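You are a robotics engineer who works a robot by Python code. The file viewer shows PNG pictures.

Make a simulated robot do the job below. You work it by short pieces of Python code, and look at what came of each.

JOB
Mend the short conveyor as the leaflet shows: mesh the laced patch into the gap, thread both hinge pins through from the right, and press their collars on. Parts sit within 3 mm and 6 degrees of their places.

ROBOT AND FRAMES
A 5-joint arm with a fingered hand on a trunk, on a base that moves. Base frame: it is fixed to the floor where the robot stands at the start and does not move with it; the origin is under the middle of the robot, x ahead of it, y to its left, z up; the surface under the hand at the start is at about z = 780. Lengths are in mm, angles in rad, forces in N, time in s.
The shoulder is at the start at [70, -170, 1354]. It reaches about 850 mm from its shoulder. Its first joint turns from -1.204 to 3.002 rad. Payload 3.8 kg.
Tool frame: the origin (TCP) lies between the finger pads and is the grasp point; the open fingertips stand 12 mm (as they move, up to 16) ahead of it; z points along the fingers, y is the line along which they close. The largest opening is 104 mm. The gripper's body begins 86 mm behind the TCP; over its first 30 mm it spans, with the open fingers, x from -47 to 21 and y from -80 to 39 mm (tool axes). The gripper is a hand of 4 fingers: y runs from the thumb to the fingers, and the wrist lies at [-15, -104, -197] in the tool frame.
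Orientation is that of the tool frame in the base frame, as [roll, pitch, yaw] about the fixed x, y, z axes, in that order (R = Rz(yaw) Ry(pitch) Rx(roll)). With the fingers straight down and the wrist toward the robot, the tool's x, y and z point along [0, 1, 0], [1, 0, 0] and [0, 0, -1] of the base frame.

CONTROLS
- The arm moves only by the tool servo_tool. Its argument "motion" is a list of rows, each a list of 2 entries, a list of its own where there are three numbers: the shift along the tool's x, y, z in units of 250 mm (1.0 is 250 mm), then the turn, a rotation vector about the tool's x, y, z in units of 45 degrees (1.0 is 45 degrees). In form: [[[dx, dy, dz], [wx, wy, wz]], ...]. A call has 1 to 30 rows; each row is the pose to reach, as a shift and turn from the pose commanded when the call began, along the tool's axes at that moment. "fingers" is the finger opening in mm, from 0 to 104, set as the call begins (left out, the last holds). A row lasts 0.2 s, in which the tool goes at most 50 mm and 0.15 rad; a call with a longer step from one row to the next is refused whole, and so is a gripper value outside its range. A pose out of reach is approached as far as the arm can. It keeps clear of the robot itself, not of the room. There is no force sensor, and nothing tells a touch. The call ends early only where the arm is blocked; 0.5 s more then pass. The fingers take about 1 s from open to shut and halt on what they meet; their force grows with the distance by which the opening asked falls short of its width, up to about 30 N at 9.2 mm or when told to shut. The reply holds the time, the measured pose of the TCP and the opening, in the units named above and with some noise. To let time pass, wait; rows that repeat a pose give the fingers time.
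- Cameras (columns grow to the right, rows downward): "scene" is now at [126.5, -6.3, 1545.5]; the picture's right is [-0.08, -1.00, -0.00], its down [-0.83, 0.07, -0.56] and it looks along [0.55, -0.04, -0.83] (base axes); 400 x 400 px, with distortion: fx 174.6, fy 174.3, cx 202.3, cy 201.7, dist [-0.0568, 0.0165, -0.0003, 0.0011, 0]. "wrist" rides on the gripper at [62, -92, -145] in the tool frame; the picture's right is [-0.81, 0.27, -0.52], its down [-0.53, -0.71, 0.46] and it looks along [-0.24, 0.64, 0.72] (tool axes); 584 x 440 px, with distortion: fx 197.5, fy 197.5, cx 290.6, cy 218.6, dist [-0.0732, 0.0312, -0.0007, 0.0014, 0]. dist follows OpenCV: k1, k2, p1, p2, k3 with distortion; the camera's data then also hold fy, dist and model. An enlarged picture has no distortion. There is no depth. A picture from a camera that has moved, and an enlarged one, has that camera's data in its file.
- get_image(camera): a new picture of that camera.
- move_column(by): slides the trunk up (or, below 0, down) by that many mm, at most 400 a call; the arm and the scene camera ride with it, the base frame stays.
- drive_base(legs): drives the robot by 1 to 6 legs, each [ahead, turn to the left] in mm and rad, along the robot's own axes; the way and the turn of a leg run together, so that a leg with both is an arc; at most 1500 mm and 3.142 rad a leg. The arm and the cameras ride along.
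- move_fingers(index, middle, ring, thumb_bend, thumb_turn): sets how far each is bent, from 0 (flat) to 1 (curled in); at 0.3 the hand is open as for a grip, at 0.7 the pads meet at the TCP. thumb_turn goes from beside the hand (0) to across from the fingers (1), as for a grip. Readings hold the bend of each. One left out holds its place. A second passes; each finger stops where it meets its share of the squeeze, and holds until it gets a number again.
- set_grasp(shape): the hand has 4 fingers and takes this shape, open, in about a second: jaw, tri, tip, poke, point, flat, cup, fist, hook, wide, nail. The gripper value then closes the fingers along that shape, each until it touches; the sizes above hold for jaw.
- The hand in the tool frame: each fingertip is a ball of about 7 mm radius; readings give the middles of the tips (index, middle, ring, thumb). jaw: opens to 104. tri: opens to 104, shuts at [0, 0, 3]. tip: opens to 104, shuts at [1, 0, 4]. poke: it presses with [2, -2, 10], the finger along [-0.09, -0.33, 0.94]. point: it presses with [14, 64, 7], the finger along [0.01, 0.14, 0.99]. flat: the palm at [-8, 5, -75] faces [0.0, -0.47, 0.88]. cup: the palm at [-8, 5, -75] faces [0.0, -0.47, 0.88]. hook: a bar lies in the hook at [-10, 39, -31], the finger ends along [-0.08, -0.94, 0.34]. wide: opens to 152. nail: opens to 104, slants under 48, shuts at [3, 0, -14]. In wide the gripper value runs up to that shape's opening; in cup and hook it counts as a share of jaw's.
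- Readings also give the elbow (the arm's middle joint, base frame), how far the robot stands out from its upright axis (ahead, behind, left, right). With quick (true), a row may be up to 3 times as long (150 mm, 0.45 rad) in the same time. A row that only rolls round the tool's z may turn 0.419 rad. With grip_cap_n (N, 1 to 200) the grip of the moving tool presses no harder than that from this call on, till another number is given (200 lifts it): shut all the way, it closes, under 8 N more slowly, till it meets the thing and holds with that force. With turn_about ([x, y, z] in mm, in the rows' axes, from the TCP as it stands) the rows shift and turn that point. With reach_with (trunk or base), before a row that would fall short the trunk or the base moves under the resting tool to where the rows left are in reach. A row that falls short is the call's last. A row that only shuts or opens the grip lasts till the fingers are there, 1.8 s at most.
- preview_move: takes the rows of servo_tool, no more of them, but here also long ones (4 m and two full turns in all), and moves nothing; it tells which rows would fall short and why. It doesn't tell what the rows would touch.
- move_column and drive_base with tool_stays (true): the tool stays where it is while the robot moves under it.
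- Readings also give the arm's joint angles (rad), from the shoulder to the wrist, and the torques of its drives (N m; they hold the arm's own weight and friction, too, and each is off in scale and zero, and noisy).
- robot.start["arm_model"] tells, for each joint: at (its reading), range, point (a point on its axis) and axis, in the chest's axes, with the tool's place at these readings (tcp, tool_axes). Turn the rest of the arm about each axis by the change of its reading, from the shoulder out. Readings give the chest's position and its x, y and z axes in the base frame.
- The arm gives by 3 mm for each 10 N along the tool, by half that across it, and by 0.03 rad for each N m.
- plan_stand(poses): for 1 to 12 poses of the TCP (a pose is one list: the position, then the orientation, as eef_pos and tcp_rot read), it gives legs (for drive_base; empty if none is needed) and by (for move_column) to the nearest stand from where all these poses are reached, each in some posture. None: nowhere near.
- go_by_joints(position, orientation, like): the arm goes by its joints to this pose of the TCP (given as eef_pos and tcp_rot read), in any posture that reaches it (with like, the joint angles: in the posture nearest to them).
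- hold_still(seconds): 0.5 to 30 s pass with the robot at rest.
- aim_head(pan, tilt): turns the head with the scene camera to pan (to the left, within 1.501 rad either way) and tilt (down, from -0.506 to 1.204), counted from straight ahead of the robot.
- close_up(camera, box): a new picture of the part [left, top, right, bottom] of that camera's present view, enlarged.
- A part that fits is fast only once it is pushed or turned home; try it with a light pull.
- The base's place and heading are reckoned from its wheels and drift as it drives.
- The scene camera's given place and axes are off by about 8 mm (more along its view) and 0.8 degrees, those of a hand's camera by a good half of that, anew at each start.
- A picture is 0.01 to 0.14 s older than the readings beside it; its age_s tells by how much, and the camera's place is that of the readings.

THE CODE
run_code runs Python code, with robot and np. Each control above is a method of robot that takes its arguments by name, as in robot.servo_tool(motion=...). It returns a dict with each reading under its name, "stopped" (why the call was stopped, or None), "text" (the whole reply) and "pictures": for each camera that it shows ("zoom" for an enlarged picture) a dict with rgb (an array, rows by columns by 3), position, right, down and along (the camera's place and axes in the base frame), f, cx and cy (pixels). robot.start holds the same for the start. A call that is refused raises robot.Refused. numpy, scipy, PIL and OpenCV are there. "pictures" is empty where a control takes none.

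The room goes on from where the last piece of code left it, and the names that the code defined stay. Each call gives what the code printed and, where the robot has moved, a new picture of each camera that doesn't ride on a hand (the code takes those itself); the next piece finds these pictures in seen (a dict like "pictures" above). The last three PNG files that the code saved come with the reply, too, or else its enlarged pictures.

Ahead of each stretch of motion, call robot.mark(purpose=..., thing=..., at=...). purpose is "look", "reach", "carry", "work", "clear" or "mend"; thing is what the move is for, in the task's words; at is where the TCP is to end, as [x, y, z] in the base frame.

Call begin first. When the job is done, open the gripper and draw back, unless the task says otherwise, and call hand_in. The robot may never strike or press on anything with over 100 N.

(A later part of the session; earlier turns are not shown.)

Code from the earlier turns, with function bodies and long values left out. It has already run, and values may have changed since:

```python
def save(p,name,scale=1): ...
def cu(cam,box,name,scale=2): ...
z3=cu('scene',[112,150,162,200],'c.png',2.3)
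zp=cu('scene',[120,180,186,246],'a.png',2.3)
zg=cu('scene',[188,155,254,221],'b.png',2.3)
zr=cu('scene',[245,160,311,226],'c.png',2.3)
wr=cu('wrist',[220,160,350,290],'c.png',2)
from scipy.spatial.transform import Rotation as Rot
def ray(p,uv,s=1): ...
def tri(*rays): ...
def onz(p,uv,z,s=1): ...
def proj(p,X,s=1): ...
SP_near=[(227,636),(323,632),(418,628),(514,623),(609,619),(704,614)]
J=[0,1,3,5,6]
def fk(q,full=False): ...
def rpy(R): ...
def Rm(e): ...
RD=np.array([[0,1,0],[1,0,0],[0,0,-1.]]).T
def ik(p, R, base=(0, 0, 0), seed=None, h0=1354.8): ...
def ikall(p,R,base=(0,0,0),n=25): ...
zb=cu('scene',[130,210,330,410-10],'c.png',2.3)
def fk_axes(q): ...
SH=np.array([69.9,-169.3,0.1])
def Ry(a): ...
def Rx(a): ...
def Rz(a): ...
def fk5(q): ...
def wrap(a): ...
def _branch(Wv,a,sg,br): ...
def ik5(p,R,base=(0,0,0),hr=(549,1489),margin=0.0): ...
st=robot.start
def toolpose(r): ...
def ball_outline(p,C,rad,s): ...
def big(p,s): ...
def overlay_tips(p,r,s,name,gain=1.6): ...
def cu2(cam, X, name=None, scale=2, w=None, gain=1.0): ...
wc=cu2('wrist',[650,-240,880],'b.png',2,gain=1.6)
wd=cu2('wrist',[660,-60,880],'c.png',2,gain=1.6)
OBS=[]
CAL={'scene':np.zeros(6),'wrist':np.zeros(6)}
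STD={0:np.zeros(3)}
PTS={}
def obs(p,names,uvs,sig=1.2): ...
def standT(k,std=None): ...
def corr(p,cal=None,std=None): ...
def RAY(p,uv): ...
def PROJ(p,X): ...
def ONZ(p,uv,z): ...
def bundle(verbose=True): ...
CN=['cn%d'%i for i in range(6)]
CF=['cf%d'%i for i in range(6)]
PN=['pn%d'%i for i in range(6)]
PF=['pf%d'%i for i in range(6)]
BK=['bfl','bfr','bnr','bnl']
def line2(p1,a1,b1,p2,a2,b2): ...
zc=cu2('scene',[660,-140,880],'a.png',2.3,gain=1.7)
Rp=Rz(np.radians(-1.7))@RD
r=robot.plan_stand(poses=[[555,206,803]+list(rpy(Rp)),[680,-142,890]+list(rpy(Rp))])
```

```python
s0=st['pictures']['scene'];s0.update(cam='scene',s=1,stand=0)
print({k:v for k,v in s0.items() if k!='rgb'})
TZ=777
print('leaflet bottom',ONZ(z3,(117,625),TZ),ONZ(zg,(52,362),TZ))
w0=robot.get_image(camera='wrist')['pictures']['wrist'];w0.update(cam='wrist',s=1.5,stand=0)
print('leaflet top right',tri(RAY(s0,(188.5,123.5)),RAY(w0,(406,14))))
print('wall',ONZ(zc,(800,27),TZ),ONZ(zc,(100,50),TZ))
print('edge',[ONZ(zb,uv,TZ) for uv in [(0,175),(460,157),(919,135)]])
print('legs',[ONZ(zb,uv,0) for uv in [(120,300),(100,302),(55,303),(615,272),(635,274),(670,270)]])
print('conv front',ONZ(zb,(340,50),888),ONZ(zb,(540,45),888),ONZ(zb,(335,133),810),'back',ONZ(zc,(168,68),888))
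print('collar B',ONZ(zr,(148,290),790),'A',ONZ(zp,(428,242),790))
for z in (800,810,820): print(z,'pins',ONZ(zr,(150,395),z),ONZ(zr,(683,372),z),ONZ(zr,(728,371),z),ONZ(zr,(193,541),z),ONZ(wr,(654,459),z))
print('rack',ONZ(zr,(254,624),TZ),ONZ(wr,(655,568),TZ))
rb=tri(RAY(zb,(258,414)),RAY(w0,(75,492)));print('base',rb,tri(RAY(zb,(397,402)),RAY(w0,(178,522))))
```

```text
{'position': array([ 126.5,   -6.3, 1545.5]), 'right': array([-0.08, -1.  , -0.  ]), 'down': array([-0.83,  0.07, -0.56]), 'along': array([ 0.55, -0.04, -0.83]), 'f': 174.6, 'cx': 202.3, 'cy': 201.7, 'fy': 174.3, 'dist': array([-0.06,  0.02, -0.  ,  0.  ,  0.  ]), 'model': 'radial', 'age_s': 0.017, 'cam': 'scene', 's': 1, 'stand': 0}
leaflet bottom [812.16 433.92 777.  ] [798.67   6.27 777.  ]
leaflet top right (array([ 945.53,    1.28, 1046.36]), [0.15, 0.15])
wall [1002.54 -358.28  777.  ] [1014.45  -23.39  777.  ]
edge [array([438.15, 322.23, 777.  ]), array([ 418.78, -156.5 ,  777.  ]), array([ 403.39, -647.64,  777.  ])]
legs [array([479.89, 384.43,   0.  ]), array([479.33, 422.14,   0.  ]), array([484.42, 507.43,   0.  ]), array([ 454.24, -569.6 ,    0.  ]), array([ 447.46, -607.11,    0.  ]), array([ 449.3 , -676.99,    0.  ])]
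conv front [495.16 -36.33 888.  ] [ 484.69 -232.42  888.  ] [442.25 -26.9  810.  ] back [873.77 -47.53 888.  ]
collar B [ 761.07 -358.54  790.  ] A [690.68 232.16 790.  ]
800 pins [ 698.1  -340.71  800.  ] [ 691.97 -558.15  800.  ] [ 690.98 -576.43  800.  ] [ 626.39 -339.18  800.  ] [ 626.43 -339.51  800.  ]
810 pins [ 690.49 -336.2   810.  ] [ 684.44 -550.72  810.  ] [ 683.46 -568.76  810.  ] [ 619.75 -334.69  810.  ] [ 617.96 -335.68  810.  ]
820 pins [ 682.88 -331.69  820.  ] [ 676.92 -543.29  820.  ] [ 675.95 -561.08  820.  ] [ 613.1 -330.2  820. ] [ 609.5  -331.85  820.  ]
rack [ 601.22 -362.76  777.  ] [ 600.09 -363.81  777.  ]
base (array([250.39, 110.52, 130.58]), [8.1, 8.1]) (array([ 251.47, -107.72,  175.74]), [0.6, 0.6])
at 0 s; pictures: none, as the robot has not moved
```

```python
YAWB=np.radians(-1.85);RB=Rz(YAWB)
GC=np.array([678.2,-141.9,883.5])   # gap centre at hinge height
def boxd(P,lo,hi):
    d=np.maximum(np.maximum(np.array(lo)-P,P-np.array(hi)),0);ins=np.minimum(np.max(np.maximum(np.array(lo)-P,P-np.array(hi)),axis=-1),0)
    return np.linalg.norm(d,axis=-1)+ins
def scene_d(P):
    L=(P-[GC[0],GC[1],0])@RB   # bench-aligned frame about gap centre
    ds=[boxd(L,[-260,-2000,720],[340,2000,TZ]),
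        boxd(L,[-238,-101,TZ],[238,101,888]),boxd(L,[-238,-117,TZ],[238,117,852]),boxd(L,[-200,-138,TZ],[200,138,790]),
        boxd(L,[332,-2000,0],[400,2000,2200])]
    # leaflet (leaning)
    n=np.array([-269,0,147.]);n/=np.linalg.norm(n);u=np.array([147,0,269.]);u/=np.linalg.norm(u);D=L-[116,0,TZ]
    ds.append(boxd(np.stack([D@n,L[...,1],D@u],-1),[-60,150,0],[0,582,308]))
    return np.min(ds,axis=0)
HB=[([x,y,z],r) for x in(-29,5) for y,z,r in[(22,-85,20),(0,-105,22),(-35,-118,25),(25,-45,15)]]+[([0,-45,-85],22),([0,-38,-50],17),([-15,-62,-142],42),([-15,-104,-197],55),([65,-99,-154],27),([35,-90,-150],20)]
HBP=np.array([h[0] for h in HB],float);HBR=np.array([h[1] for h in HB],float)
def world(q,h,base):
    p,R,E,W=fk5(q);Rb=Rz(base[2]);t=np.array([base[0],base[1],h]);return Rb@p+t,Rb@R,Rb@E+t,Rb@W+t,Rb@SH+t
def clear(q,h,base):
    p,R,E,W,S=world(q,h,base);t=np.linspace(0,1,6)[:,None]
    hand=(scene_d(p+HBP@R.T)-HBR).min()
    arm=(scene_d(np.vstack([S+(E-S)*t,E+(W-E)*t]))-58).min()
    # self: arm and hand against trunk (upright cylinder r 150) and head
    Pp=np.vstack([E+(W-E)*t,p+HBP@R.T]);rr=np.r_[[55]*6,HBR]
    me=(np.linalg.norm(Pp[:,:2]-base[:2],axis=1)-150-rr).min()
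    return hand,arm,me
def base_ok(b):
    L=(np.array([b[0],b[1],0])-[GC[0],GC[1],0])@RB
    edge=-260-L[0]
    legs=min(np.hypot(b[0]-x,b[1]-y) for x,y in[(480,385),(480,425),(484,470),(484,510),(454,-570),(450,-610),(449,-677)])
    return edge,legs
PC=np.array([555.8,206.2,803.5]);Rp=Rz(np.radians(-1.65))@RD;Rg=RB@RD
res=[]
for th in range(-45,61,15):
    for bx in range(-50,221,30):
        for by in range(-100,701,50):
            b=np.array([bx,by,np.radians(th)]);e,l=base_ok(b)
            if e<200 or l<330: continue
            A=[(q,h) for q,h in ik5(PC,Rp,b,(950,1489),0.08) if min(clear(q,h,b))>10]
            if not A: continue
            B=[(q,h) for q,h in ik5(GC,Rg,b,(950,1489),0.08) if min(clear(q,h,b))>10]
            for qa,ha in A:
                for qb,hb in B: res.append((th,bx,by,round(e),round(l),qa,round(ha),qb,round(hb)))
print(len(res))
for r_ in res[:80]: print(*r_)
```

```text
67
15 10 300 422 478 [ 0.14  0.2   2.02 -1.55  0.32] 1194 [-1.06  2.12  1.13  0.23  2.37] 1193
15 40 300 392 448 [ 0.12  0.2   2.19 -1.69  0.33] 1162 [-1.04  2.05  1.25  0.13  2.29] 1223
15 40 350 394 441 [-0.05  0.22  1.47 -0.8   0.37] 1406 [-1.03  2.    1.08  0.3   2.24] 1200
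15 70 300 362 419 [ 0.13  0.2   2.35 -1.86  0.33] 1125 [-1.02  1.97  1.34  0.04  2.21] 1248
15 70 350 364 411 [-0.16  0.24  1.71 -0.93  0.41] 1369 [-1.01  1.92  1.18  0.21  2.16] 1232
15 70 450 367 411 [-1.05  2.11  2.16 -0.79  2.36] 1192 [-1.01  1.9   0.7   0.69  2.15] 1140
15 100 350 334 382 [-0.26  0.27  1.92 -1.05  0.44] 1331 [-0.99  1.83  1.26  0.13  2.07] 1260
15 100 450 337 381 [-1.02  1.98  2.25 -0.87  2.22] 1191 [-0.99  1.81  0.83  0.56  2.05] 1191
15 130 350 304 352 [-0.35  0.3   2.12 -1.17  0.48] 1293 [-0.98  1.74  1.32  0.07  1.98] 1285
15 130 400 305 350 [-0.26  0.27  1.39 -0.51  0.44] 1471 [-0.97  1.72  1.14  0.26  1.96] 1266
15 130 450 307 351 [-0.99  1.82  2.33 -0.94  2.05] 1192 [-0.97  1.73  0.92  0.47  1.97] 1230
15 130 500 309 354 [-0.94  1.53  2.15 -0.75  1.77] 1234 [-0.98  1.77  0.62  0.78  2.01] 1158
30 10 250 421 489 [-0.08  0.39  1.96 -1.35  0.69] 1262 [-1.07  1.77  1.2   0.05  2.24] 1284
30 10 300 422 478 [-0.16  0.42  1.64 -0.95  0.73] 1366 [-1.05  1.71  1.03  0.21  2.18] 1268
30 10 350 424 471 [-0.1   0.4   1.18 -0.54  0.7 ] 1465 [-1.04  1.69  0.83  0.41  2.15] 1238
30 40 250 391 460 [-0.13  0.41  2.14 -1.48  0.72] 1230 [-1.04  1.68  1.28 -0.03  2.14] 1308
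30 40 300 392 448 [-0.26  0.46  1.85 -1.08  0.79] 1331 [-1.02  1.63  1.11  0.13  2.09] 1297
30 40 350 394 441 [-0.27  0.46  1.52 -0.74  0.8 ] 1414 [-1.01  1.6   0.93  0.32  2.06] 1274
30 70 250 361 432 [-0.16  0.42  2.31 -1.63  0.73] 1195 [-1.    1.58  1.34 -0.1   2.04] 1331
30 70 300 362 419 [-0.35  0.5   2.05 -1.2   0.85] 1295 [-0.99  1.53  1.18  0.07  1.99] 1324
30 70 350 364 411 [-0.41  0.54  1.8  -0.89  0.9 ] 1365 [-0.98  1.51  0.99  0.26  1.97] 1306
30 70 400 365 410 [-1.03  1.65  2.19 -0.94  2.11] 1231 [-0.98  1.52  0.78  0.47  1.97] 1270
30 70 400 365 410 [-0.38  0.52  1.45 -0.57  0.87] 1439 [-0.98  1.52  0.78  0.47  1.97] 1270
30 70 450 367 411 [-0.91  1.3   1.99 -0.75  1.74] 1279 [-1.    1.56  0.47  0.77  2.01] 1197
30 100 300 332 389 [-0.42  0.55  2.24 -1.32  0.91] 1258 [-0.96  1.43  1.22  0.02  1.89] 1351
30 100 350 334 382 [-0.54  0.64  2.05 -1.03  1.02] 1314 [-0.95  1.42  1.04  0.21  1.87] 1335
30 100 400 335 380 [-0.93  1.37  2.23 -0.99  1.81] 1241 [-0.95  1.43  0.83  0.41  1.88] 1305
30 100 400 335 380 [-0.62  0.73  1.89 -0.82  1.12] 1348 [-0.95  1.43  0.83  0.41  1.88] 1305
30 130 300 302 360 [-0.49  0.6   2.41 -1.44  0.97] 1221 [-0.92  1.33  1.24 -0.01  1.77] 1377
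30 130 350 304 352 [-0.67  0.8   2.28 -1.17  1.2 ] 1261 [-0.92  1.32  1.06  0.18  1.77] 1364
45 -50 300 482 537 [-0.09  0.52  0.99 -0.48  0.97] 1472 [-1.07  1.52  0.58  0.54  2.22] 1236
45 -20 200 449 533 [-0.18  0.55  1.74 -1.16  1.03] 1326 [-1.06  1.5   1.07  0.04  2.2 ] 1328
45 -20 250 450 518 [-0.26  0.58  1.57 -0.92  1.08] 1380 [-1.04  1.45  0.9   0.21  2.15] 1313
45 -20 300 452 507 [-0.29  0.59  1.36 -0.69  1.1 ] 1425 [-1.03  1.43  0.69  0.42  2.12] 1283
45 -20 350 454 501 [-0.24  0.57  1.06 -0.42  1.07] 1475 [-1.03  1.45  0.41  0.7   2.14] 1219
45 10 150 417 525 [-0.08  0.52  2.09 -1.6   0.97] 1218 [-1.06  1.49  1.3  -0.18  2.19] 1355
45 10 200 419 505 [-0.26  0.58  1.93 -1.28  1.08] 1295 [-1.02  1.41  1.14 -0.03  2.1 ] 1355
45 10 250 421 489 [-0.37  0.63  1.79 -1.05  1.16] 1345 [-0.99  1.36  0.96  0.14  2.04] 1346
45 10 300 422 478 [-0.45  0.68  1.65 -0.85  1.23] 1379 [-0.98  1.34  0.77  0.34  2.02] 1322
45 10 350 424 471 [-1.06  1.5   1.98 -0.87  2.19] 1272 [-0.99  1.35  0.53  0.58  2.03] 1275
45 10 350 424 471 [-0.51  0.73  1.53 -0.68  1.29] 1402 [-0.99  1.35  0.53  0.58  2.03] 1275
45 10 400 425 470 [-0.8   1.04  1.69 -0.65  1.67] 1346 [ 2.07  1.62  0.25 -1.37 -0.92] 1033
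45 10 400 425 470 [-0.58  0.78  1.43 -0.53  1.37] 1410 [ 2.07  1.62  0.25 -1.37 -0.92] 1033
45 40 150 387 499 [-0.09  0.52  2.27 -1.77  0.97] 1179 [-1.    1.38  1.35 -0.24  2.06] 1378
45 40 200 389 477 [-0.32  0.61  2.11 -1.41  1.12] 1262 [-0.96  1.3   1.18 -0.08  1.98] 1383
45 40 250 391 460 [-0.47  0.69  1.99 -1.17  1.25] 1309 [-0.94  1.26  1.    0.09  1.93] 1377
45 40 300 392 448 [-0.6   0.8   1.91 -0.99  1.38] 1332 [-0.93  1.25  0.81  0.28  1.92] 1357
45 70 200 359 450 [-0.36  0.63  2.28 -1.55  1.16] 1228 [-0.89  1.18  1.19 -0.11  1.84] 1414
45 70 250 361 432 [-0.56  0.76  2.18 -1.29  1.34] 1273 [-0.88  1.15  1.    0.07  1.81] 1409
45 70 300 362 419 [-0.76  0.98  2.14 -1.13  1.6 ] 1281 [-0.88  1.15  0.82  0.25  1.81] 1391
45 100 250 331 403 [-0.63  0.83  2.35 -1.42  1.42] 1237 [-0.8   1.03  0.97  0.07  1.67] 1444
60 -50 150 477 580 [-0.25  0.64  1.45 -0.96  1.32] 1389 [-1.04  1.28  0.87  0.12  2.2 ] 1356
60 -50 200 479 561 [-0.33  0.67  1.36 -0.8   1.38] 1415 [-1.01  1.23  0.67  0.3   2.15] 1337
60 -50 250 480 547 [-0.41  0.71  1.28 -0.66  1.44] 1431 [-1.    1.22  0.44  0.53  2.14] 1296
60 -50 300 482 537 [-0.5   0.75  1.22 -0.54  1.51] 1434 [ 2.02  1.74  0.46 -1.46 -0.8 ] 1010
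60 -20 100 446 576 [-0.23  0.64  1.74 -1.26  1.31] 1323 [-1.02  1.25  1.09 -0.11  2.17] 1390
60 -20 150 447 552 [-0.35  0.68  1.66 -1.09  1.39] 1359 [-0.97  1.18  0.91  0.05  2.08] 1391
60 -20 200 449 533 [-0.47  0.74  1.6  -0.94  1.48] 1380 [-0.94  1.14  0.71  0.24  2.04] 1377
60 -20 250 450 518 [-0.6   0.82  1.58 -0.83  1.61] 1384 [-0.93  1.13  0.49  0.45  2.03] 1344
60 10 50 414 577 [-0.11  0.61  2.01 -1.63  1.23] 1234 [-1.02  1.25  1.3  -0.33  2.17] 1405
60 10 100 416 550 [-0.29  0.66  1.92 -1.39  1.35] 1293 [-0.93  1.13  1.1  -0.16  2.02] 1424
60 10 150 417 525 [-0.44  0.72  1.85 -1.21  1.46] 1328 [-0.87  1.06  0.9   0.02  1.94] 1428
60 10 200 419 505 [-0.59  0.81  1.82 -1.07  1.59] 1345 [-0.85  1.04  0.7   0.21  1.91] 1416
60 10 250 421 489 [-0.79  0.98  1.85 -0.97  1.83] 1336 [-0.86  1.04  0.5   0.41  1.91] 1385
60 40 100 386 524 [-0.33  0.67  2.09 -1.54  1.38] 1260 [-0.77  0.96  1.02 -0.16  1.81] 1470
60 40 150 387 499 [-0.51  0.76  2.04 -1.34  1.52] 1297 [-0.74  0.93  0.81  0.03  1.76] 1472
60 40 200 389 477 [-0.69  0.89  2.02 -1.2   1.71] 1310 [-0.74  0.93  0.63  0.22  1.77] 1456
at 0 s; pictures: none, as the robot has not moved
```

```python
import time
t0=time.time()
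EX,EY,EZ=RB[:,0],RB[:,1],np.array([0,0,1.])
def G(x,y,z=0): return GC+x*EX+y*EY+z*EZ
def Rpin(beta,gam=0): return RB@Ry(-beta)@RD@Ry(gam)   # beta>0: fingers point forward
def sols(p,R,b,hr=(950,1489),m=0.08,c=8):
    return [(q,h) for q,h in ik5(p,R,b,hr,m) if min(clear(q,h,b))>c]
for b in [(150,0,0),(150,100,0),(150,150,0),(150,50,15),(150,-50,15),(100,0,15),(150,0,30),(150,100,-15),(0,0,0),(150,200,0)]:
    bb=np.array([b[0],b[1],np.radians(b[2])]);print('stand',b,base_ok(bb))
    for nm,p in [('pickN',[621,-490,800]),('pickF',[693,-490,800]),('N0',G(-61,-270)),('N1',G(-61,-120)),('F0',G(61,-270)),('F1',G(61,-120))]:
        print('  %6s'%nm,' '.join('%3d:%-10s'%(be,'/'.join('%d'%h for q,h in sols(p,Rpin(np.radians(be)),bb))) for be in (-20,-10,0,10,20,30,40,50)))
print(time.time()-t0)
```

```text
:          
      F0 -20:           -10:             0:1173        10:1126        20:1079        30:1033        40:997         50:1299      
      F1 -20:           -10:             0:            10:            20:            30:            40:            50:          
stand (150, 100, 0) (np.float64(275.7339387517494), np.float64(436.033255612459))
   pickN -20:           -10:             0:1136        10:1130        20:1137        30:1166        40:1209        50:1233      
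   pickF -20:           -10:             0:1049        10:1033        20:1019        30:1017        40:1050        50:1118      
      N0 -20:           -10:             0:1259        10:1251        20:1267        30:1322        40:1382        50:1401      
      N1 -20:           -10:             0:1239        10:1204        20:1194        30:1348        40:            50:          
      F0 -20:           -10:             0:1140        10:1109        20:1076        30:1050        40:1050        50:1187      
      F1 -20:           -10:             0:            10:1120        20:1062        30:1002        40:            50:          
stand (150, 150, 0) (np.float64(277.3480878030382), np.float64(405.123437979093))
   pickN -20:           -10:             0:1094        10:1091        20:1096        30:1116        40:1147        50:1168      
   pickF -20:           -10:             0:951         10:963         20:956         30:952         40:967         50:1019      
      N0 -20:           -10:             0:1246        10:1241        20:1254        30:1293        40:1340        50:1359      
      N1 -20:           -10:             0:1252        10:1228        20:1237        30:1344        40:            50:          
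      F0 -20:           -10:             0:1099        10:1076        20:1049        30:1025        40:1020        50:1104      
      F1 -20:           -10:             0:1169        10:1122        20:1073        30:1025        40:            50:          
stand (150, 50, 15) (np.float64(274.11978970046073), np.float64(470.2393007820593))
   pickN -20:           -10:             0:1251        10:1280        20:1331        30:1359        40:            50:          
   pickF -20:           -10:             0:1188        10:1199        20:1235        30:1291        40:1304        50:          
      N0 -20:           -10:             0:1358        10:1403        20:            30:            40:            50:          
      N1 -20:           -10:             0:1306        10:1352        20:            30:            40:            50:          
      F0 -20:           -10:             0:1265        10:1258        20:1283        30:1390        40:1429        50:          
      F1 -20:           -10:             0:1268        10:1226        20:1198        30:            40:            50:          
stand (150, -50, 15) (np.float64(270.89149159788326), np.float64(546.0082416960389))
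   pickN -20:           -10:             0:1263        10:1304        20:1410        30:1438        40:            50:          
   pickF -20:           -10:             0:1212        10:1214        20:1278        30:1387        40:            50:          
      N0 -20:           -10:             0:1334        10:1400        20:            30:            40:            50:          
      N1 -20:           -10:             0:            10:1366        20:            30:            40:            50:          
      F0 -20:           -10:             0:1272        10:1244        20:1251        30:            40:            50:          
      F1 -20:           -10:             0:            10:1216        20:1145/1351   30:1074/1182   40:            50:          
stand (100, 0, 15) (np.float64(322.47957908552314), np.float64(540.9482415166908))
   pickN -20:           -10:             0:1223        10:1238        20:1298        30:1366        40:1359        50:          
   pickF -20:           -10:             0:1163        10:1158        20:1174        30:1255        40:1311        50:          
      N0 -20:           -10:             0:1317        10:1332        20:1456        30:            40:            50:          
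      N1 -20:           -10:             0:1276        10:1229        20:            30:            40:            50:          
      F0 -20:           -10:             0:1236        10:1211        20:1195        30:1266        40:1424        50:          
      F1 -20:           -10:             0:            10:1203        20:1141        30:1078/1271   40:            50:          
stand (150, 0, 30) (np.float64(272.50564064917194), np.float64(507.0749451511088))
   pickN -20:           -10:             0:1353        10:1415        20:            30:            40:            50:          
   pickF -20:           -10:             0:1285        10:1339        20:1381        30:            40:            50:          
      N0 -20:           -10:             0:1473        10:            20:            30:            40:            50:          
      N1 -20:           -10:             0:1426        10:            20:            30:            40:            50:          
      F0 -20:           -10:             0:1351        10:1404        20:            30:            40:            50:          
      F1 -20:           -10:             0:            10:1329        20:            30:            40:            50:          
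stand (150, 100, -15) (np.float64(275.7339387517494), np.float64(436.033255612459))
   pickN -20:           -10:1012         0:968         10:            20:            30:            40:            50:          
   pickF -20:           -10:             0:            10:            20:            30:            40:            50:          
      N0 -20:           -10:             0:1119        10:1077        20:1038        30:1007        40:992         50:1051      
      N1 -20:           -10:             0:            10:            20:            30:            40:            50:          
      F0 -20:           -10:             0:            10:            20:            30:            40:            50:          
      F1 -20:           -10:             0:            10:            20:            30:            40:            50:          
stand (0, 0, 0) (np.float64(422.42745595822566), np.float64(615.3251173160413))
   pickN -20:           -10:             0:1014        10:976         20:            30:            40:            50:          
   pickF -20:           -10:             0:            10:            20:            30:            40:            50:          
      N0 -20:           -10:             0:1148        10:1098        20:1043        30:983         40:            50:          
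      N1 -20:           -10:             0:            10:            20:            30:            40:            50:          
      F0 -20:           -10:             0:            10:            20:            30:            40:            50:          
      F1 -20:           -10:             0:            10:            20:            30:            40:            50:          
stand (150, 200, 0) (np.float64(278.9622368543269), np.float64(378.3186487605389))
   pickN -20:           -10:             0:1000        10:1015        20:1024        30:1037        40:1059        50:1078      
   pickF -20:           -10:             0:            10:            20:            30:            40:            50:          
      N0 -20:           -10:             0:1219        10:1216        20:1225        30:1253        40:1289        50:1305      
      N1 -20:           -10:             0:1258        10:1243        20:1257        30:1333        40:            50:          
      F0 -20:           -10:             0:            10:995         20:980         30:953         40:            50:          
      F1 -20:           -10:             0:1157        10:1117        20:1076        30:1039        40:            50:          
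1.788907527923584
at 0 s; pictures: none, as the robot has not moved
```

```python
def Rpick(al,phi):  # collar axis c=(sin al,0,cos al) points down; phi: yaw of the pinch
    return Rz(phi)@RD@Ry(-al)
def Rpress(al,rho,sg=1): # c -> -EY (sg=1) or +EY; rho roll about the pin
    return RB@Ry(rho)@Rx(-sg*np.pi/2)@RD@Ry(-al)
c=np.array([np.sin(.5),0,np.cos(.5)]);print(Rpick(.5,.3)@c,Rpress(.5,.4)@c,Rpress(.5,.4,-1)@c)
CA=np.array([690.7,232.2,784]);CB=np.array([761,-358.5,784])
def rng_(l): return ','.join('%d'%v for v in l) or '-'
t0=time.time()
for b in [(150,50,15),(150,100,0),(170,-100,0),(150,-100,-30),(100,300,30),(150,250,0),(150,250,-30),(100,400,-30),(100,450,0)]:
    bb=np.array([b[0],b[1],np.radians(b[2])]);print('stand',b)
    for al in (-60,-45,-30,0,30,45):
        a=np.radians(al);s='  al %3d'%al
        for nm,p in (('A',CA),('B',CB)):
            s+=' | %s '%nm+rng_([ph for ph in range(-180,180,15) if sols(p,Rpick(a,np.radians(ph)),bb,c=0)])
        for nm,p in (('N',G(-61,112)),('F',G(61,112))):
            for sg in (1,-1): s+=' | %s%+d '%(nm,sg)+rng_([ph for ph in range(-180,180,15) if sols(p,Rpress(a,np.radians(ph),sg),bb,c=0)])
        print(s)
print(time.time()-t0)
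```

```text
[-0.  0. -1.] [-0.03 -1.   -0.  ] [ 0.03  1.   -0.  ]
stand (150, 50, 15)
  al -60 | A - | B - | N+1 - | N-1 - | F+1 - | F-1 -
  al -45 | A - | B -75,-60,-45,-30,-15,0 | N+1 - | N-1 - | F+1 - | F-1 -
  al -30 | A - | B -90,-75,-30,-15,0 | N+1 - | N-1 - | F+1 - | F-1 -
  al   0 | A 45 | B -75,-60,-45,0,15,30,45,60 | N+1 - | N-1 - | F+1 - | F-1 -
  al  30 | A - | B 30,45,60,75,90 | N+1 - | N-1 - | F+1 - | F-1 -
  al  45 | A - | B 45,60,75,90,105 | N+1 - | N-1 - | F+1 - | F-1 -
stand (150, 100, 0)
  al -60 | A - | B - | N+1 - | N-1 - | F+1 - | F-1 -
  al -45 | A - | B -60 | N+1 - | N-1 - | F+1 - | F-1 -
  al -30 | A - | B - | N+1 - | N-1 - | F+1 - | F-1 -
  al   0 | A - | B -45,0 | N+1 - | N-1 - | F+1 - | F-1 -
  al  30 | A - | B 30 | N+1 - | N-1 - | F+1 - | F-1 -
  al  45 | A - | B - | N+1 - | N-1 - | F+1 - | F-1 -
stand (170, -100, 0)
  al -60 | A - | B - | N+1 - | N-1 - | F+1 - | F-1 -
  al -45 | A - | B - | N+1 - | N-1 - | F+1 - | F-1 -
  al -30 | A - | B - | N+1 - | N-1 - | F+1 - | F-1 -
  al   0 | A - | B -15 | N+1 - | N-1 - | F+1 - | F-1 -
  al  30 | A - | B - | N+1 - | N-1 - | F+1 - | F-1 -
  al  45 | A - | B - | N+1 - | N-1 - | F+1 - | F-1 -
stand (150, -100, -30)
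  al -60 | A - | B - | N+1 - | N-1 - | F+1 - | F-1 -
  al -45 | A - | B - | N+1 - | N-1 - | F+1 - | F-1 -
  al -30 | A - | B - | N+1 - | N-1 - | F+1 - | F-1 -
  al   0 | A - | B 0 | N+1 - | N-1 - | F+1 - | F-1 -
  al  30 | A - | B - | N+1 - | N-1 - | F+1 - | F-1 -
  al  45 | A - | B - | N+1 - | N-1 - | F+1 - | F-1 -
stand (100, 300, 30)
  al -60 | A - | B - | N+1 0 | N-1 - | F+1 -15,0,45 | F-1 -
  al -45 | A -45,-30,-15,0,15,30 | B - | N+1 -15,0,15,30,45,60,75 | N-1 - | F+1 -45,-30,-15,0,15,30,45 | F-1 -
  al -30 | A -45,-30,-15,0,15,30,45 | B - | N+1 0,15,30,45 | N-1 - | F+1 -30 | F-1 -
  al   0 | A -150,-15,0,30,45,60,75,90,105,120 | B - | N+1 - | N-1 - | F+1 - | F-1 -
  al  30 | A 30,45,60,75,90,105,120,135,150 | B - | N+1 - | N-1 - | F+1 - | F-1 -
  al  45 | A 60,75,90,105,120,135,150 | B - | N+1 75,90,105,120,135,150,165 | N-1 - | F+1 45,60,75,90,105,120,135 | F-1 -
stand (150, 250, 0)
  al -60 | A - | B - | N+1 - | N-1 - | F+1 - | F-1 -
  al -45 | A - | B -75 | N+1 - | N-1 - | F+1 - | F-1 -
  al -30 | A - | B -90 | N+1 - | N-1 - | F+1 - | F-1 -
  al   0 | A 30 | B -60 | N+1 - | N-1 - | F+1 - | F-1 -
  al  30 | A - | B - | N+1 - | N-1 - | F+1 - | F-1 -
  al  45 | A - | B - | N+1 - | N-1 - | F+1 - | F-1 -
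stand (150, 250, -30)
  al -60 | A - | B - | N+1 -45 | N-1 - | F+1 - | F-1 -
  al -45 | A - | B - | N+1 - | N-1 - | F+1 - | F-1 -
  al -30 | A - | B - | N+1 - | N-1 - | F+1 - | F-1 -
  al   0 | A - | B - | N+1 - | N-1 - | F+1 - | F-1 -
  al  30 | A - | B - | N+1 - | N-1 - | F+1 - | F-1 -
  al  45 | A - | B - | N+1 - | N-1 - | F+1 - | F-1 -
stand (100, 400, -30)
  al -60 | A - | B - | N+1 -45,-30 | N-1 - | F+1 -60 | F-1 -
  al -45 | A - | B - | N+1 - | N-1 - | F+1 - | F-1 -
  al -30 | A - | B - | N+1 - | N-1 - | F+1 - | F-1 -
  al   0 | A - | B - | N+1 - | N-1 - | F+1 - | F-1 -
  al  30 | A - | B - | N+1 - | N-1 - | F+1 - | F-1 -
  al  45 | A - | B - | N+1 - | N-1 - | F+1 - | F-1 -
stand (100, 450, 0)
  al -60 | A - | B - | N+1 -30,-15,0,15,30 | N-1 - | F+1 -45,-30,-15,0 | F-1 -
  al -45 | A - | B - | N+1 -30,-15,0,15 | N-1 - | F+1 - | F-1 -
  al -30 | A -45 | B - | N+1 - | N-1 - | F+1 - | F-1 -
  al   0 | A - | B - | N+1 - | N-1 - | F+1 - | F-1 -
  al  30 | A 30 | B - | N+1 - | N-1 - | F+1 - | F-1 -
  al  45 | A - | B - | N+1 75,90,105 | N-1 - | F+1 - | F-1 -
11.83374547958374
at 0 s; pictures: none, as the robot has not moved
```

```python
t0=time.time()
def okany(pR,bb,c=5): return any(sols(p,R,bb,c=c) for p,R in pR)
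d2=np.radians
for th in (0,15,30,45,60,75):
    print('heading',th,' (P patch, T pins, B collar B, A collar A + presses)')
    ys=range(400,-151,-50);print('      '+''.join('%6d'%y for y in ys))
    for bx in (0,50,100,150,200):
        s='x=%3d '%bx
        for by in ys:
            bb=np.array([bx,by,d2(th)]);e,l=base_ok(bb);t=''
            if e>=200 and l>=330:
                if sols(PC,Rp,bb) and sols(GC,Rg,bb): t+='P'
                if all(okany([(p,Rpin(d2(be))) for be in(0,10,-10,20)],bb) for p in ([693,-490,800],G(61,-270),G(61,-150),G(-61,-150),G(-61,-270),[621,-490,800])): t+='T'
                if okany([(CB,Rpick(d2(-45),d2(ph))) for ph in(-30,0,30,-60)],bb,0): t+='B'
                if okany([(CA,Rpick(d2(-45),d2(ph))) for ph in(0,30,-30,60)],bb,0) and all(okany([(G(x,112),Rpress(d2(-45),d2(ph))) for ph in(0,20,-20,40)],bb,0) for x in(61,-61)): t+='A'
            s+='%6s'%(t or '.')
        print(s)
print(time.time()-t0)
```

```text
heading 0  (P patch, T pins, B collar B, A collar A + presses)
         400   350   300   250   200   150   100    50     0   -50  -100  -150
x=  0      .     .     .     .     .     .     .     .     .     B     .     .
x= 50      .     .     .     .     .     .     .     .     .     B     .     .
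x=100      .     .     .     .     .     .     B     B     .     .     .     .
x=150      .     .     .     .     .     T    TB    TB     B     B     .     .
x=200      .     .     .     .     T     T    TB    TB    TB     B     .     .
heading 15  (P patch, T pins, B collar B, A collar A + presses)
         400   350   300   250   200   150   100    50     0   -50  -100  -150
x=  0      .     P     P     .     .     B     B    TB     T    TB     B     T
x= 50      .     P     P     .     .     .    TB    TB    TB    TB    TB     T
x=100      A     P     .     .     .    TB    TB    TB    TB    TB    TB     T
x=150     PA     P     .     B    TB    TB    TB    TB    TB    TB    TB    TB
x=200      .     .     .     .    TB    TB    TB    TB    TB    TB     B    TB
heading 30  (P patch, T pins, B collar B, A collar A + presses)
         400   350   300   250   200   150   100    50     0   -50  -100  -150
x=  0      A    PA    PA     .     .     .     T    TB    TB    TB     T    TB
x= 50     PA    PA    PA     P     .     B    TB    TB    TB     B    TB    TB
x=100     PA    PA    PA    BA     B    TB    TB    TB    TB    TB     B    TB
x=150      A     A    BA    BA     B    TB    TB    TB    TB    TB    TB    TB
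x=200      .     .     .     .    TB    TB    TB    TB     B     B     B     B
heading 45  (P patch, T pins, B collar B, A collar A + presses)
         400   350   300   250   200   150   100    50     0   -50  -100  -150
x=  0      A    PA    PA    PA    PA    PA     B     B    TB    TB     B     B
x= 50      A     A    PA    PA   PBA   PBA    TB    TB    TB    TB    TB     B
x=100      .     .     A    PA     A    BA    TA     B     B     B     B     B
x=150      .     .     A    BA     A    BA    TA     T    TB    TB     B     B
x=200      .     .     .     .     A    BA     B     .     B     B     B     B
heading 60  (P patch, T pins, B collar B, A collar A + presses)
         400   350   300   250   200   150   100    50     0   -50  -100  -150
x=  0      .     A     A    PA    PA    PA   PBA    PA    BA     .     .     B
x= 50      .     .     A     A    PA    PA     A    BA   TBA    BA     .     B
x=100      .     .     .     .     A     A     A    BA     A    BA     .     B
x=150      .     .     .     .     .     A     A     A     B    BA     .     B
x=200      .     .     .     .     A     A     A     .     B     B     B     B
heading 75  (P patch, T pins, B collar B, A collar A + presses)
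         400   350   300   250   200   150   100    50     0   -50  -100  -150
x=  0      .     .     A     A     A    PA    PA     A    PA     A     A     A
x= 50      .     .     .     A     A     A     A     A     A    BA     A    BA
x=100      .     .     .     .     .     A     A     A     A     .     A    BA
x=150      .     .     .     .     .     .     A     A     .     A     A     .
x=200      .     .     .     .     .     .     .     .     A     A     .     B
11.73626971244812
at 0 s; pictures: none, as the robot has not moved
```

```python
def segd(a,b,P):
    d=b-a;t=np.clip(((P-a)@d)/(d@d),0,1);return np.linalg.norm(P-(a+t[:,None]*d),axis=1)
def headpos(b,h,X):
    c=np.array([b[0],b[1],0])+Rz(b[2])@[45,0,0];d=X-c;ang=np.arctan2(d[1],d[0]);pan=np.clip(wrap(ang-b[2]),-1.5,1.5)
    return c+Rz(b[2]+pan)@[81,0,h+191],pan
def vis(q,h,b,X):
    p,R,E,W,S=world(q,h,b);c,pan=headpos(b,h,X);t=np.linspace(0,1,10)[:,None]
    up=(segd(c,X,S+(E-S)*t)-70).min();fo=(segd(c,X,E+(W-E)*t)-55).min();ha=(segd(c,X,p+HBP@R.T)-HBR).min()
    ch=(segd(c,X,np.array([b[0],b[1],h])+np.array([[40,y,z] for y in(-100,-50,0,50) for z in (0,-100)])@Rz(b[2]).T)-88).min()
    return [round(v) for v in(up,fo,ha,ch)]
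for b in [(40,320,15),(100,350,15),(50,270,30),(70,300,30),(70,350,30),(100,350,30),(70,300,35),(50,200,45),(50,250,45),(0,150,60)]:
    bb=np.array([b[0],b[1],d2(b[2])]);print(b)
    for q,h in sols(PC,Rp,bb): print('   pick ',q,round(h),[vis(q,h,bb,PC+[x,y,0]) for x in(-50,50) for y in(80,-80)])
    for q,h in sols(GC,Rg,bb): print('   place',q,round(h),[vis(q,h,bb,G(x,y)) for x in(-61,61) for y in(80,-80)])
```

```text
(40, 320, 15)
   pick  [-0.04  0.22  1.92 -1.27  0.37] 1276 [[101, 55, 8, 68], [54, -40, -6, 50], [114, 51, 16, 82], [75, -33, -33, 69]]
   place [-1.03  2.03  1.18  0.19  2.27] 1215 [[42, 134, 78, 73], [0, 57, 55, 70], [70, 135, 73, 88], [32, 31, -17, 83]]
(100, 350, 15)
   pick  [-0.26  0.27  1.92 -1.05  0.44] 1331 [[80, 54, 0, 50], [29, -49, -25, 29], [95, 64, 37, 67], [53, -12, -13, 50]]
   place [-0.99  1.83  1.26  0.13  2.07] 1260 [[30, 132, 73, 58], [-5, 46, 45, 59], [59, 139, 77, 75], [29, 32, -20, 73]]
(50, 270, 30)
   pick  [-0.22  0.44  2.08 -1.34  0.77] 1264 [[77, 47, 5, 59], [22, -43, -2, 31], [87, 41, 12, 73], [43, -26, -26, 50]]
   place [-1.02  1.62  1.24  0.01  2.09] 1313 [[9, 120, 64, 44], [-27, 38, 38, 45], [36, 120, 61, 61], [5, 8, -14, 58]]
(70, 300, 30)
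   pick  [-0.35  0.5   2.05 -1.2   0.85] 1295 [[63, 50, 2, 47], [7, -41, -12, 20], [74, 51, 23, 63], [29, -23, -23, 41]]
   place [-0.99  1.53  1.18  0.07  1.99] 1324 [[0, 122, 65, 39], [-32, 36, 36, 42], [29, 126, 67, 57], [2, 13, -16, 55]]
(70, 350, 30)
   pick  [-0.41  0.54  1.8  -0.89  0.9 ] 1365 [[42, 57, 4, 32], [-10, -45, -21, 10], [56, 64, 34, 49], [13, -16, -17, 30]]
   place [-0.98  1.51  0.99  0.26  1.97] 1306 [[-6, 130, 71, 42], [-37, 43, 43, 47], [25, 136, 77, 58], [-2, 26, -15, 58]]
(100, 350, 30)
   pick  [-0.54  0.64  2.05 -1.03  1.02] 1314 [[39, 57, 3, 29], [-16, -41, -24, 7], [54, 66, 35, 48], [9, -17, -17, 29]]
   place [-0.95  1.42  1.04  0.21  1.87] 1335 [[-13, 127, 67, 34], [-40, 35, 35, 41], [18, 135, 77, 51], [-4, 24, -17, 52]]
(70, 300, 35)
   place [-0.96  1.4   1.08  0.11  1.92] 1348 [[-14, 121, 63, 32], [-44, 33, 33, 37], [15, 125, 67, 49], [-9, 11, -18, 50]]
(50, 200, 45)
   pick  [-0.34  0.62  2.17 -1.45  1.14] 1251 [[60, 37, 5, 51], [1, -35, 9, 19], [66, 23, 6, 63], [19, -25, -14, 38]]
   place [-0.94  1.26  1.19 -0.09  1.93] 1393 [[-22, 106, 51, 22], [-50, 23, 24, 25], [5, 103, 48, 40], [-19, -15, -29, 39]]
(50, 250, 45)
   pick  [-0.5   0.71  2.05 -1.21  1.28] 1297 [[40, 44, 2, 36], [-18, -26, -2, 8], [48, 39, 14, 50], [2, -23, -20, 28]]
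   place [-0.92  1.23  1.    0.08  1.89] 1388 [[-29, 113, 56, 22], [-56, 27, 27, 29], [-1, 113, 56, 39], [-23, -3, -20, 41]]
(0, 150, 60)
   pick  [-0.41  0.71  1.79 -1.17  1.44] 1339 [[31, 32, 7, 36], [-24, -20, 18, 7], [35, 15, 7, 46], [-9, -30, 0, 24]]
   place [-0.91  1.1   0.91  0.02  1.99] 1415 [[-39, 101, 49, 17], [-62, 26, 27, 24], [-13, 91, 36, 33], [-39, -26, -37, 36]]
at 0 s; pictures: none, as the robot has not moved
```

```python
for th in (18,22,26):
    print('heading',th)
    for bx in (40,70,100):
        s='x=%3d '%bx
        for by in range(260,381,20):
            bb=np.array([bx,by,d2(th)])
            s+=' |%d: %9s %5s'%(by,'/'.join('%d'%h for q,h in sols(PC,Rp,bb)),'/'.join('%d'%h for q,h in sols(GC,Rg,bb)))
        print(s)
# test that model-made rows are in reach
def rows_from(P0,R0,poses):
    return [[list(map(float,R0.T@(p-P0)/250)),list(map(float,Rot.from_matrix(R0.T@R).as_rotvec()/(np.pi/4)))] for p,R in poses]
qs=np.array(st['joint angles'])[J];bb=np.array([70,320,d2(22)]);qp,hp=sols(PC,Rp,bb)[0];print(qp,hp)
b0=np.array([1.1,0.1,0]);P0,R0=world(qs,1354.8,b0)[:2];print(P0,st['eef_pos'],Rot.from_matrix(R0.T@Rm(st['tcp_rot'])).as_rotvec())
path=[world(qs+(qp-qs)*t,1354.8,b0)[:2] for t in np.linspace(0,1,13)[1:]]
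for (p,R),t in zip(path,np.linspace(0,1,13)[1:]): print(p,R[:,2],np.round(clear(qs+(qp-qs)*t,1354.8,bb)))
print(robot.preview_move(motion=rows_from(P0,R0,path))['text'])
```

```text
heading 18
x= 40  |260:            1249 |280:      1117  1244 |300:      1234  1239 |320:      1312  1231 |340:      1381  1222 |360:      1453  1211 |380:            1196
x= 70  |260:            1270 |280:            1267 |300:      1202  1264 |320:      1280  1259 |340:      1345  1252 |360:      1408  1243 |380:      1483  1232
x=100  |260:            1289 |280:            1289 |300:      1167  1287 |320:      1247  1284 |340:            1279 |360:      1364  1272 |380:      1425  1263
heading 22
x= 40  |260:      1119  1269 |280:      1218  1265 |300:      1284  1259 |320:      1340  1252 |340:      1394  1243 |360:      1451  1231 |380:            1217
x= 70  |260:            1290 |280:      1184  1288 |300:      1252  1285 |320:      1306  1280 |340:      1354  1273 |360:      1403  1264 |380:      1459  1252
x=100  |260:            1310 |280:            1310 |300:      1218  1308 |320:      1270  1305 |340:      1314  1300 |360:      1356  1293 |380:      1399  1283
heading 26
x= 40  |260:      1208  1288 |280:      1265  1284 |300:      1313  1279 |320:      1356  1271 |340:      1399  1262 |360:      1444  1250 |380:            1235
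x= 70  |260:      1172  1310 |280:      1233  1308 |300:      1279  1304 |320:      1319  1299 |340:      1356  1292 |360:      1393  1283 |380:      1434  1270
x=100  |260:            1332 |280:      1198  1331 |300:      1244  1329 |320:      1281  1325 |340:      1313  1320 |360:      1342  1312 |380:      1372  1302
[-0.24  0.36  1.97 -1.16  0.6 ] 1306.191963438532
[ 408.04 -257.99 1029.42] [408.2, -258.7, 1028.0] [-0. -0. -0.]
[ 427.15 -291.36 1039.06] [ 0.09 -0.03 -1.  ] [288. 331. 207.]
[ 438.95 -325.46 1045.07] [ 0.17 -0.07 -0.98] [271. 317. 225.]
[ 443.84 -358.19 1046.05] [ 0.22 -0.11 -0.97] [252. 302. 241.]
[ 442.77 -387.38 1040.98] [ 0.25 -0.15 -0.96] [231. 285. 250.]
[ 437.1  -410.82 1029.37] [ 0.26 -0.19 -0.95] [209. 266. 255.]
[ 428.52 -426.44 1011.31] [ 0.24 -0.21 -0.95] [186. 247. 253.]
[ 418.91 -432.46  987.6 ] [ 0.22 -0.22 -0.95] [163. 228. 245.]
[ 410.07 -427.44  959.66] [ 0.18 -0.21 -0.96] [139. 207. 229.]
[ 403.65 -410.49  929.54] [ 0.13 -0.18 -0.97] [124. 189. 205.]
[ 400.91 -381.24  899.7 ] [ 0.09 -0.13 -0.99] [127. 180. 174.]
[ 402.6  -339.93  872.94] [ 0.04 -0.07 -1.  ] [126. 179. 133.]
[ 408.9  -287.4   852.11] [-0.  0. -1.] [105. 195.  84.]
every row is in reach
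fingertips at the last pose, as now bent (base frame): [[464.0, -306.0, 848.0], [458.0, -322.0, 847.0], [451.0, -337.0, 851.0], [354.0, -264.0, 849.0]]
at 0 s; pictures: scene
```

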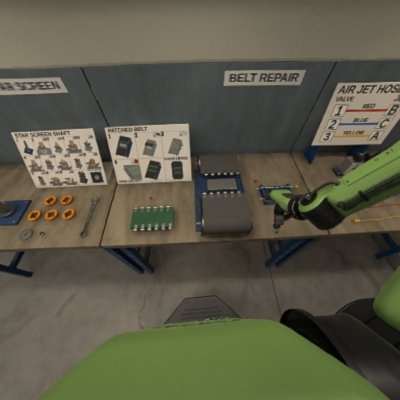

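```python
LOG=[]
def keep(r):
    global last
    last=r;LOG.append({k:v for k,v in r.items() if k not in('pictures','text')})
    print('stopped',r['stopped'],'t',r.get('time_s'),'eef',r.get('eef_pos'),r.get('tcp_rot'),'gap',r.get('finger_gap'),'q',r.get('joint angles'),'base',r.get('robot x, y, heading'),'chest',r.get('chest position'))
    return r
def legs_to(b,tgt,rev=False):
    d=np.array(tgt[:2])-b[:2];a=np.arctan2(d[1],d[0])+(np.pi if rev else 0);L=float(np.hypot(*d))
    return [[0.0,float(wrap(a-b[2]))],[-L if rev else L,0.0],[0.0,float(wrap(tgt[2]-a))]]
legs=legs_to(np.zeros(3),[80,335,d2(24)]);print(legs)
robot.mark(purpose='reach',thing='laced patch',at=[556,206,807])
r=keep(robot.drive_base(legs=legs));print(r['text'])
r=keep(robot.aim_head(pan=-0.98,tilt=0.98))
STAND=1
```

```text
[[0.0, 1.336380651071086], [344.41980198589044, 0.0], [0.0, -0.9175016305924468]]
stopped None t 8.1 eef [535.4, 272.7, 1028.2] [-3.14, 0.0, 2.03] gap 103.8 q [-0.923, 2.377, 0.0, 2.402, 0.0, -0.829, 2.375] base [58.4, 327.3, 0.459] chest [56.9, 324.7, 1354.8]
time_s: 8.1
eef_pos: [535.4, 272.7, 1028.2]
tcp_rot: [-3.14, 0.0, 2.03]
finger_gap: 103.8
shape: jaw
bend: [0.3, 0.3, 0.3, 0.3, 0.97]
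fingertips: [[6.1, 58.1, 2.9], [-10.4, 59.4, 4.1], [-28.1, 58.8, -0.1], [0.1, -59.6, 2.2]]
joint angles: [-0.923, 2.377, 0.0, 2.402, 0.0, -0.829, 2.375]
joint torques: [10.72, 4.35, 1.2, 0.76, 0.0, -0.59, -0.04]
elbow: [488.4, 83.2, 1478.2]
trunk travel left (down, up): [-806.0, 134.0]
robot x, y, heading: [58.4, 327.3, 0.459]
stands out: [483.0, 272.0, 309.0, 483.0]
chest position: [56.9, 324.7, 1354.8]
chest axes: [[0.8975, 0.4411, -0.0002], [-0.4411, 0.8975, -0.0001], [0.0002, 0.0002, 1.0]]
head pan, tilt: [-0.079, 0.981]
stopped None t 9.7 eef [535.4, 272.5, 1028.1] [-3.14, 0.0, 2.03] gap 103.8 q [-0.923, 2.377, 0.0, 2.402, 0.0, -0.831, 2.375] base [58.4, 327.3, 0.459] chest [56.8, 324.2, 1354.8]
at 10 s; pictures: scene
```

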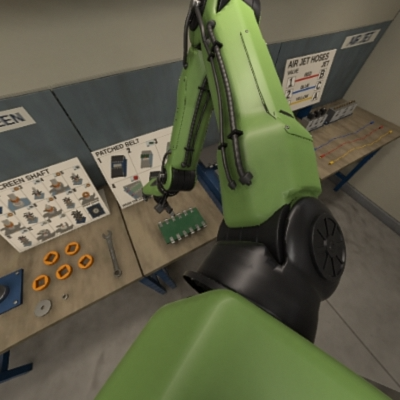

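```python
STD[1]=np.zeros(3)
w1=robot.get_image(camera='wrist')['pictures']['wrist'];save(w1,'c.png',1.5)
s1a=cu2('scene',PC,'a.png',2.3)
w1a=cu2('wrist',PC,'b.png',2,w=170)
print([PROJ(s1a,PTS[n]).round() for n in PF]);print([PROJ(w1a,PTS[n]).round() for n in PF])
```

```text
[array([186., 490.]), array([274., 450.]), array([359., 411.]), array([443., 374.]), array([525., 336.]), array([606., 300.])]
[array([545.,  67.]), array([608., 159.]), array([671., 250.]), array([735., 345.]), array([801., 439.]), array([867., 536.])]
at 10 s; pictures: c.png, a.png, b.png
```

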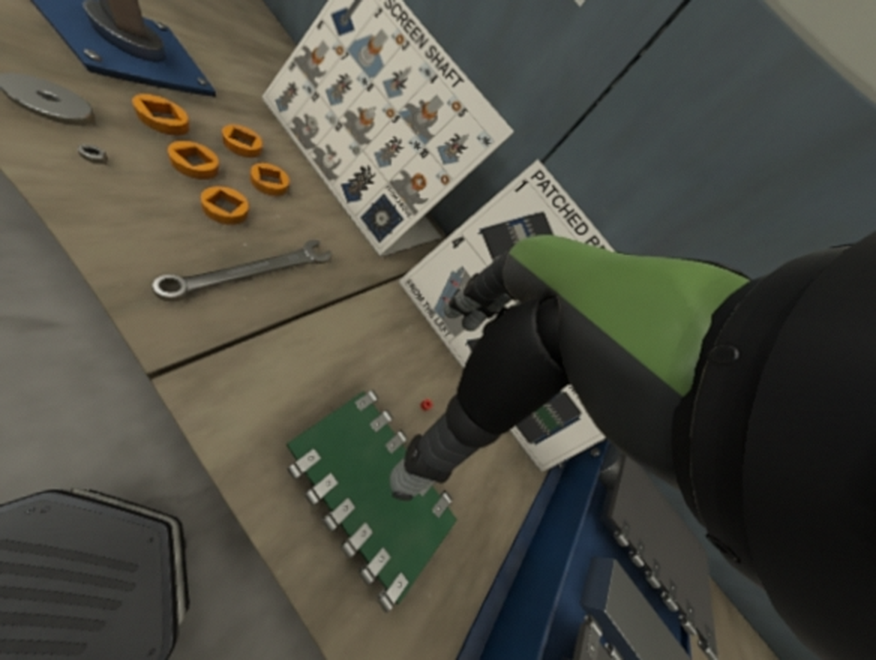

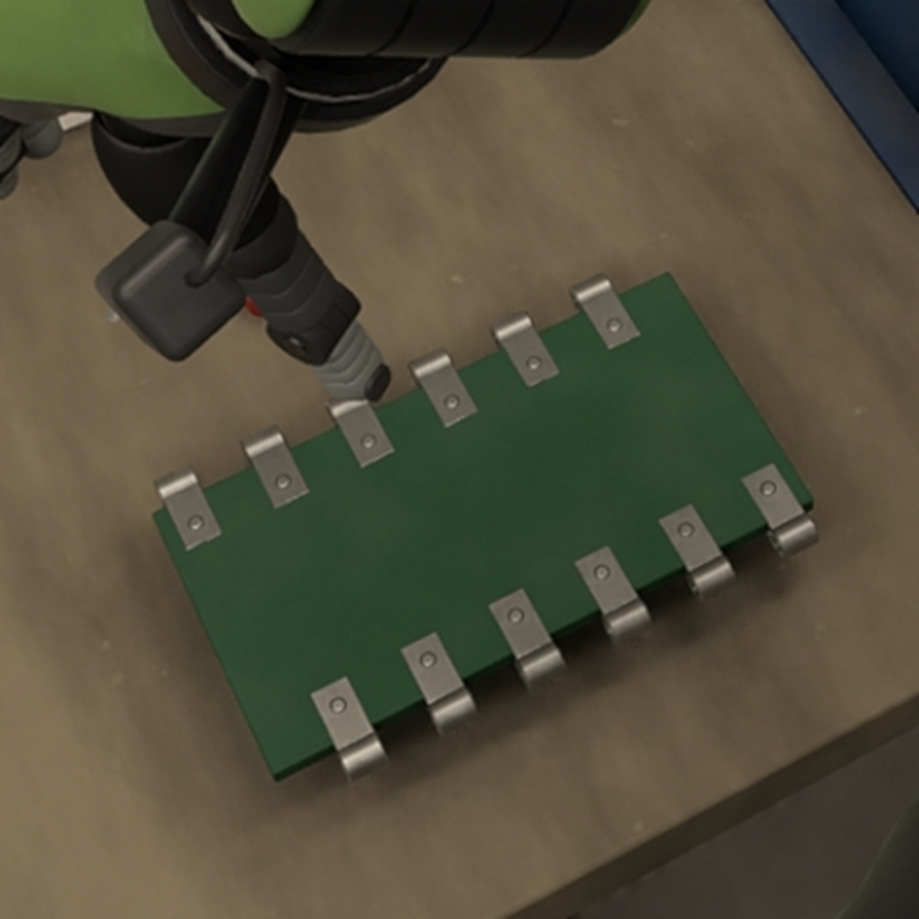

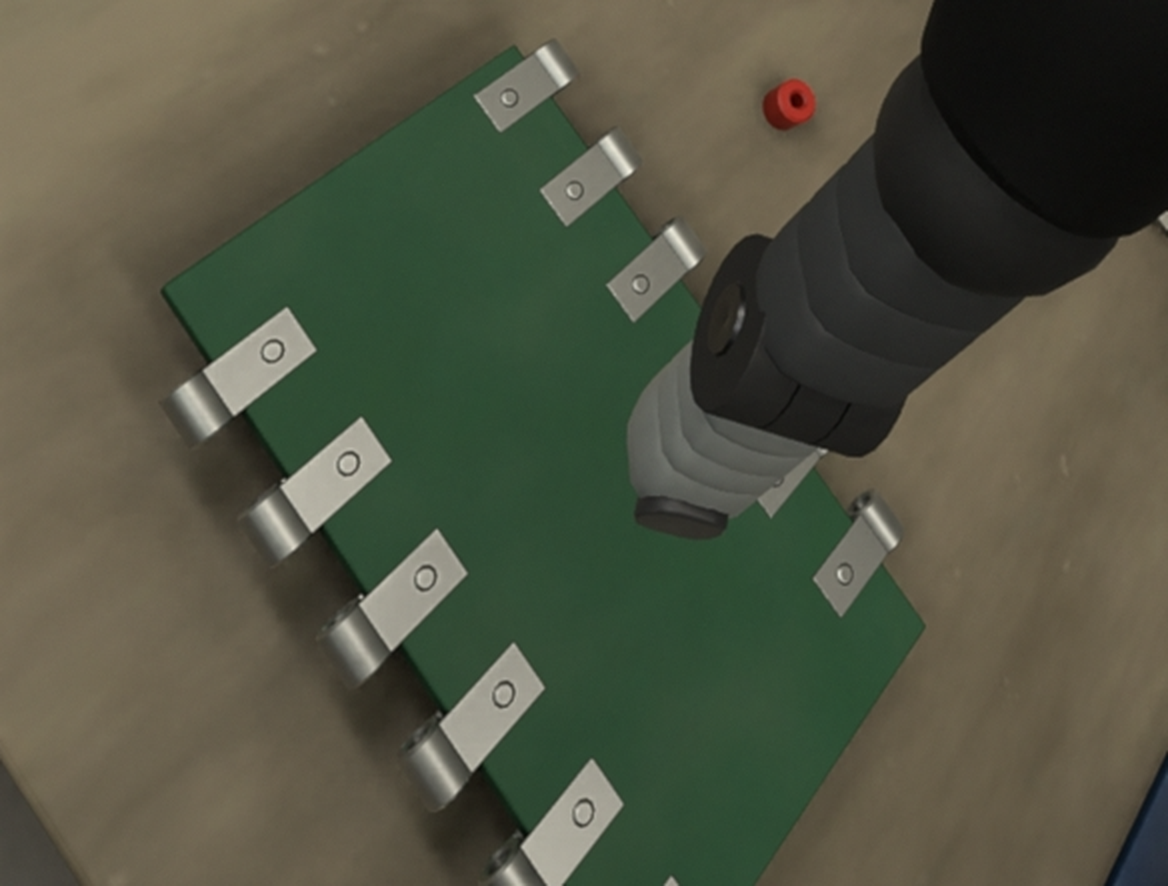

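```python
obs(s1a,PF+PN,[(196,523),(283,482),(368,441),(452,402),(534,363),(615,326),(338,705),(428,660),(516,616),(602,572),(686,530),(768,489)])
obs(w1a,PF+PN,[(509,98),(574,190),(641,284),None,None,(844,574),(273,351),(349,463),(426,578),(504,694),(584,812),None])
obs(w1a,['colA','pcfl','pcfr'],[(796,99),(516,45),(924,626)],1.5);obs(s1a,['pcfl','pcfr','pcnr'],[(153,514),(669,272),(812,497)],1.5)
obs(zp,['pn0','pn1'],SP_near[:2])
for n in('pn0','pn1'): PTS.pop(n,None)
bundle()
for n in PF+PN+['colA']: print(n,PTS[n])
w1b=cu2('wrist',(425,385),'a.png',2,w=140,gain=1.3)
print([PROJ(w1b,PTS[n]).round() for n in CF+CN+BK])
```

```text
rms 0.33 cal {'scene': array([-0.58, -2.78,  8.04,  5.71, -0.99,  4.43]), 'wrist': array([-3.07,  2.94,  2.68,  4.29, -0.63,  0.07])} sd [1.52 2.   0.99 2.83 2.06 1.32 0.59 0.58 1.53 1.92 1.77 0.88] stands {0: array([0., 0., 0.]), 1: array([  8.02,  -4.02, -16.97])}
worst [('pcnr', 'scene', 0, [-0.6, -1.5]), ('pcnr', 'scene', 1, [1.3, -0.3]), ('bnl', 'scene', 0, [0.1, 1.0]), ('pcfl', 'wrist', 0, [0.1, 0.9]), ('m0', 'scene', 0, [-0.8, -0.2])]
pf0 [600.75 289.49 810.41]
pf1 [599.82 257.37 810.39]
pf2 [599.03 225.18 810.41]
pf3 [597.8  193.07 810.4 ]
pf4 [597.03 160.89 810.4 ]
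pf5 [595.8  128.66 810.4 ]
pn0 [516.05 275.97 810.42]
pn1 [515.08 243.81 810.41]
pn2 [513.98 211.64 810.42]
pn3 [513.01 179.49 810.45]
pn4 [512.06 147.3  810.42]
pn5 [511.13 115.23 810.39]
colA [691.39 229.04 790.06]
[array([523., 171.]), array([605., 279.]), array([688., 388.]), array([772., 500.]), array([857., 613.]), array([944., 726.]), array([337., 822.]), array([447., 975.]), array([ 559., 1132.]), array([ 674., 1291.]), array([ 791., 1454.]), array([ 910., 1619.]), array([464., 345.]), array([852., 865.]), array([ 849., 1228.]), array([409., 628.])]
at 10 s; pictures: a.png
```

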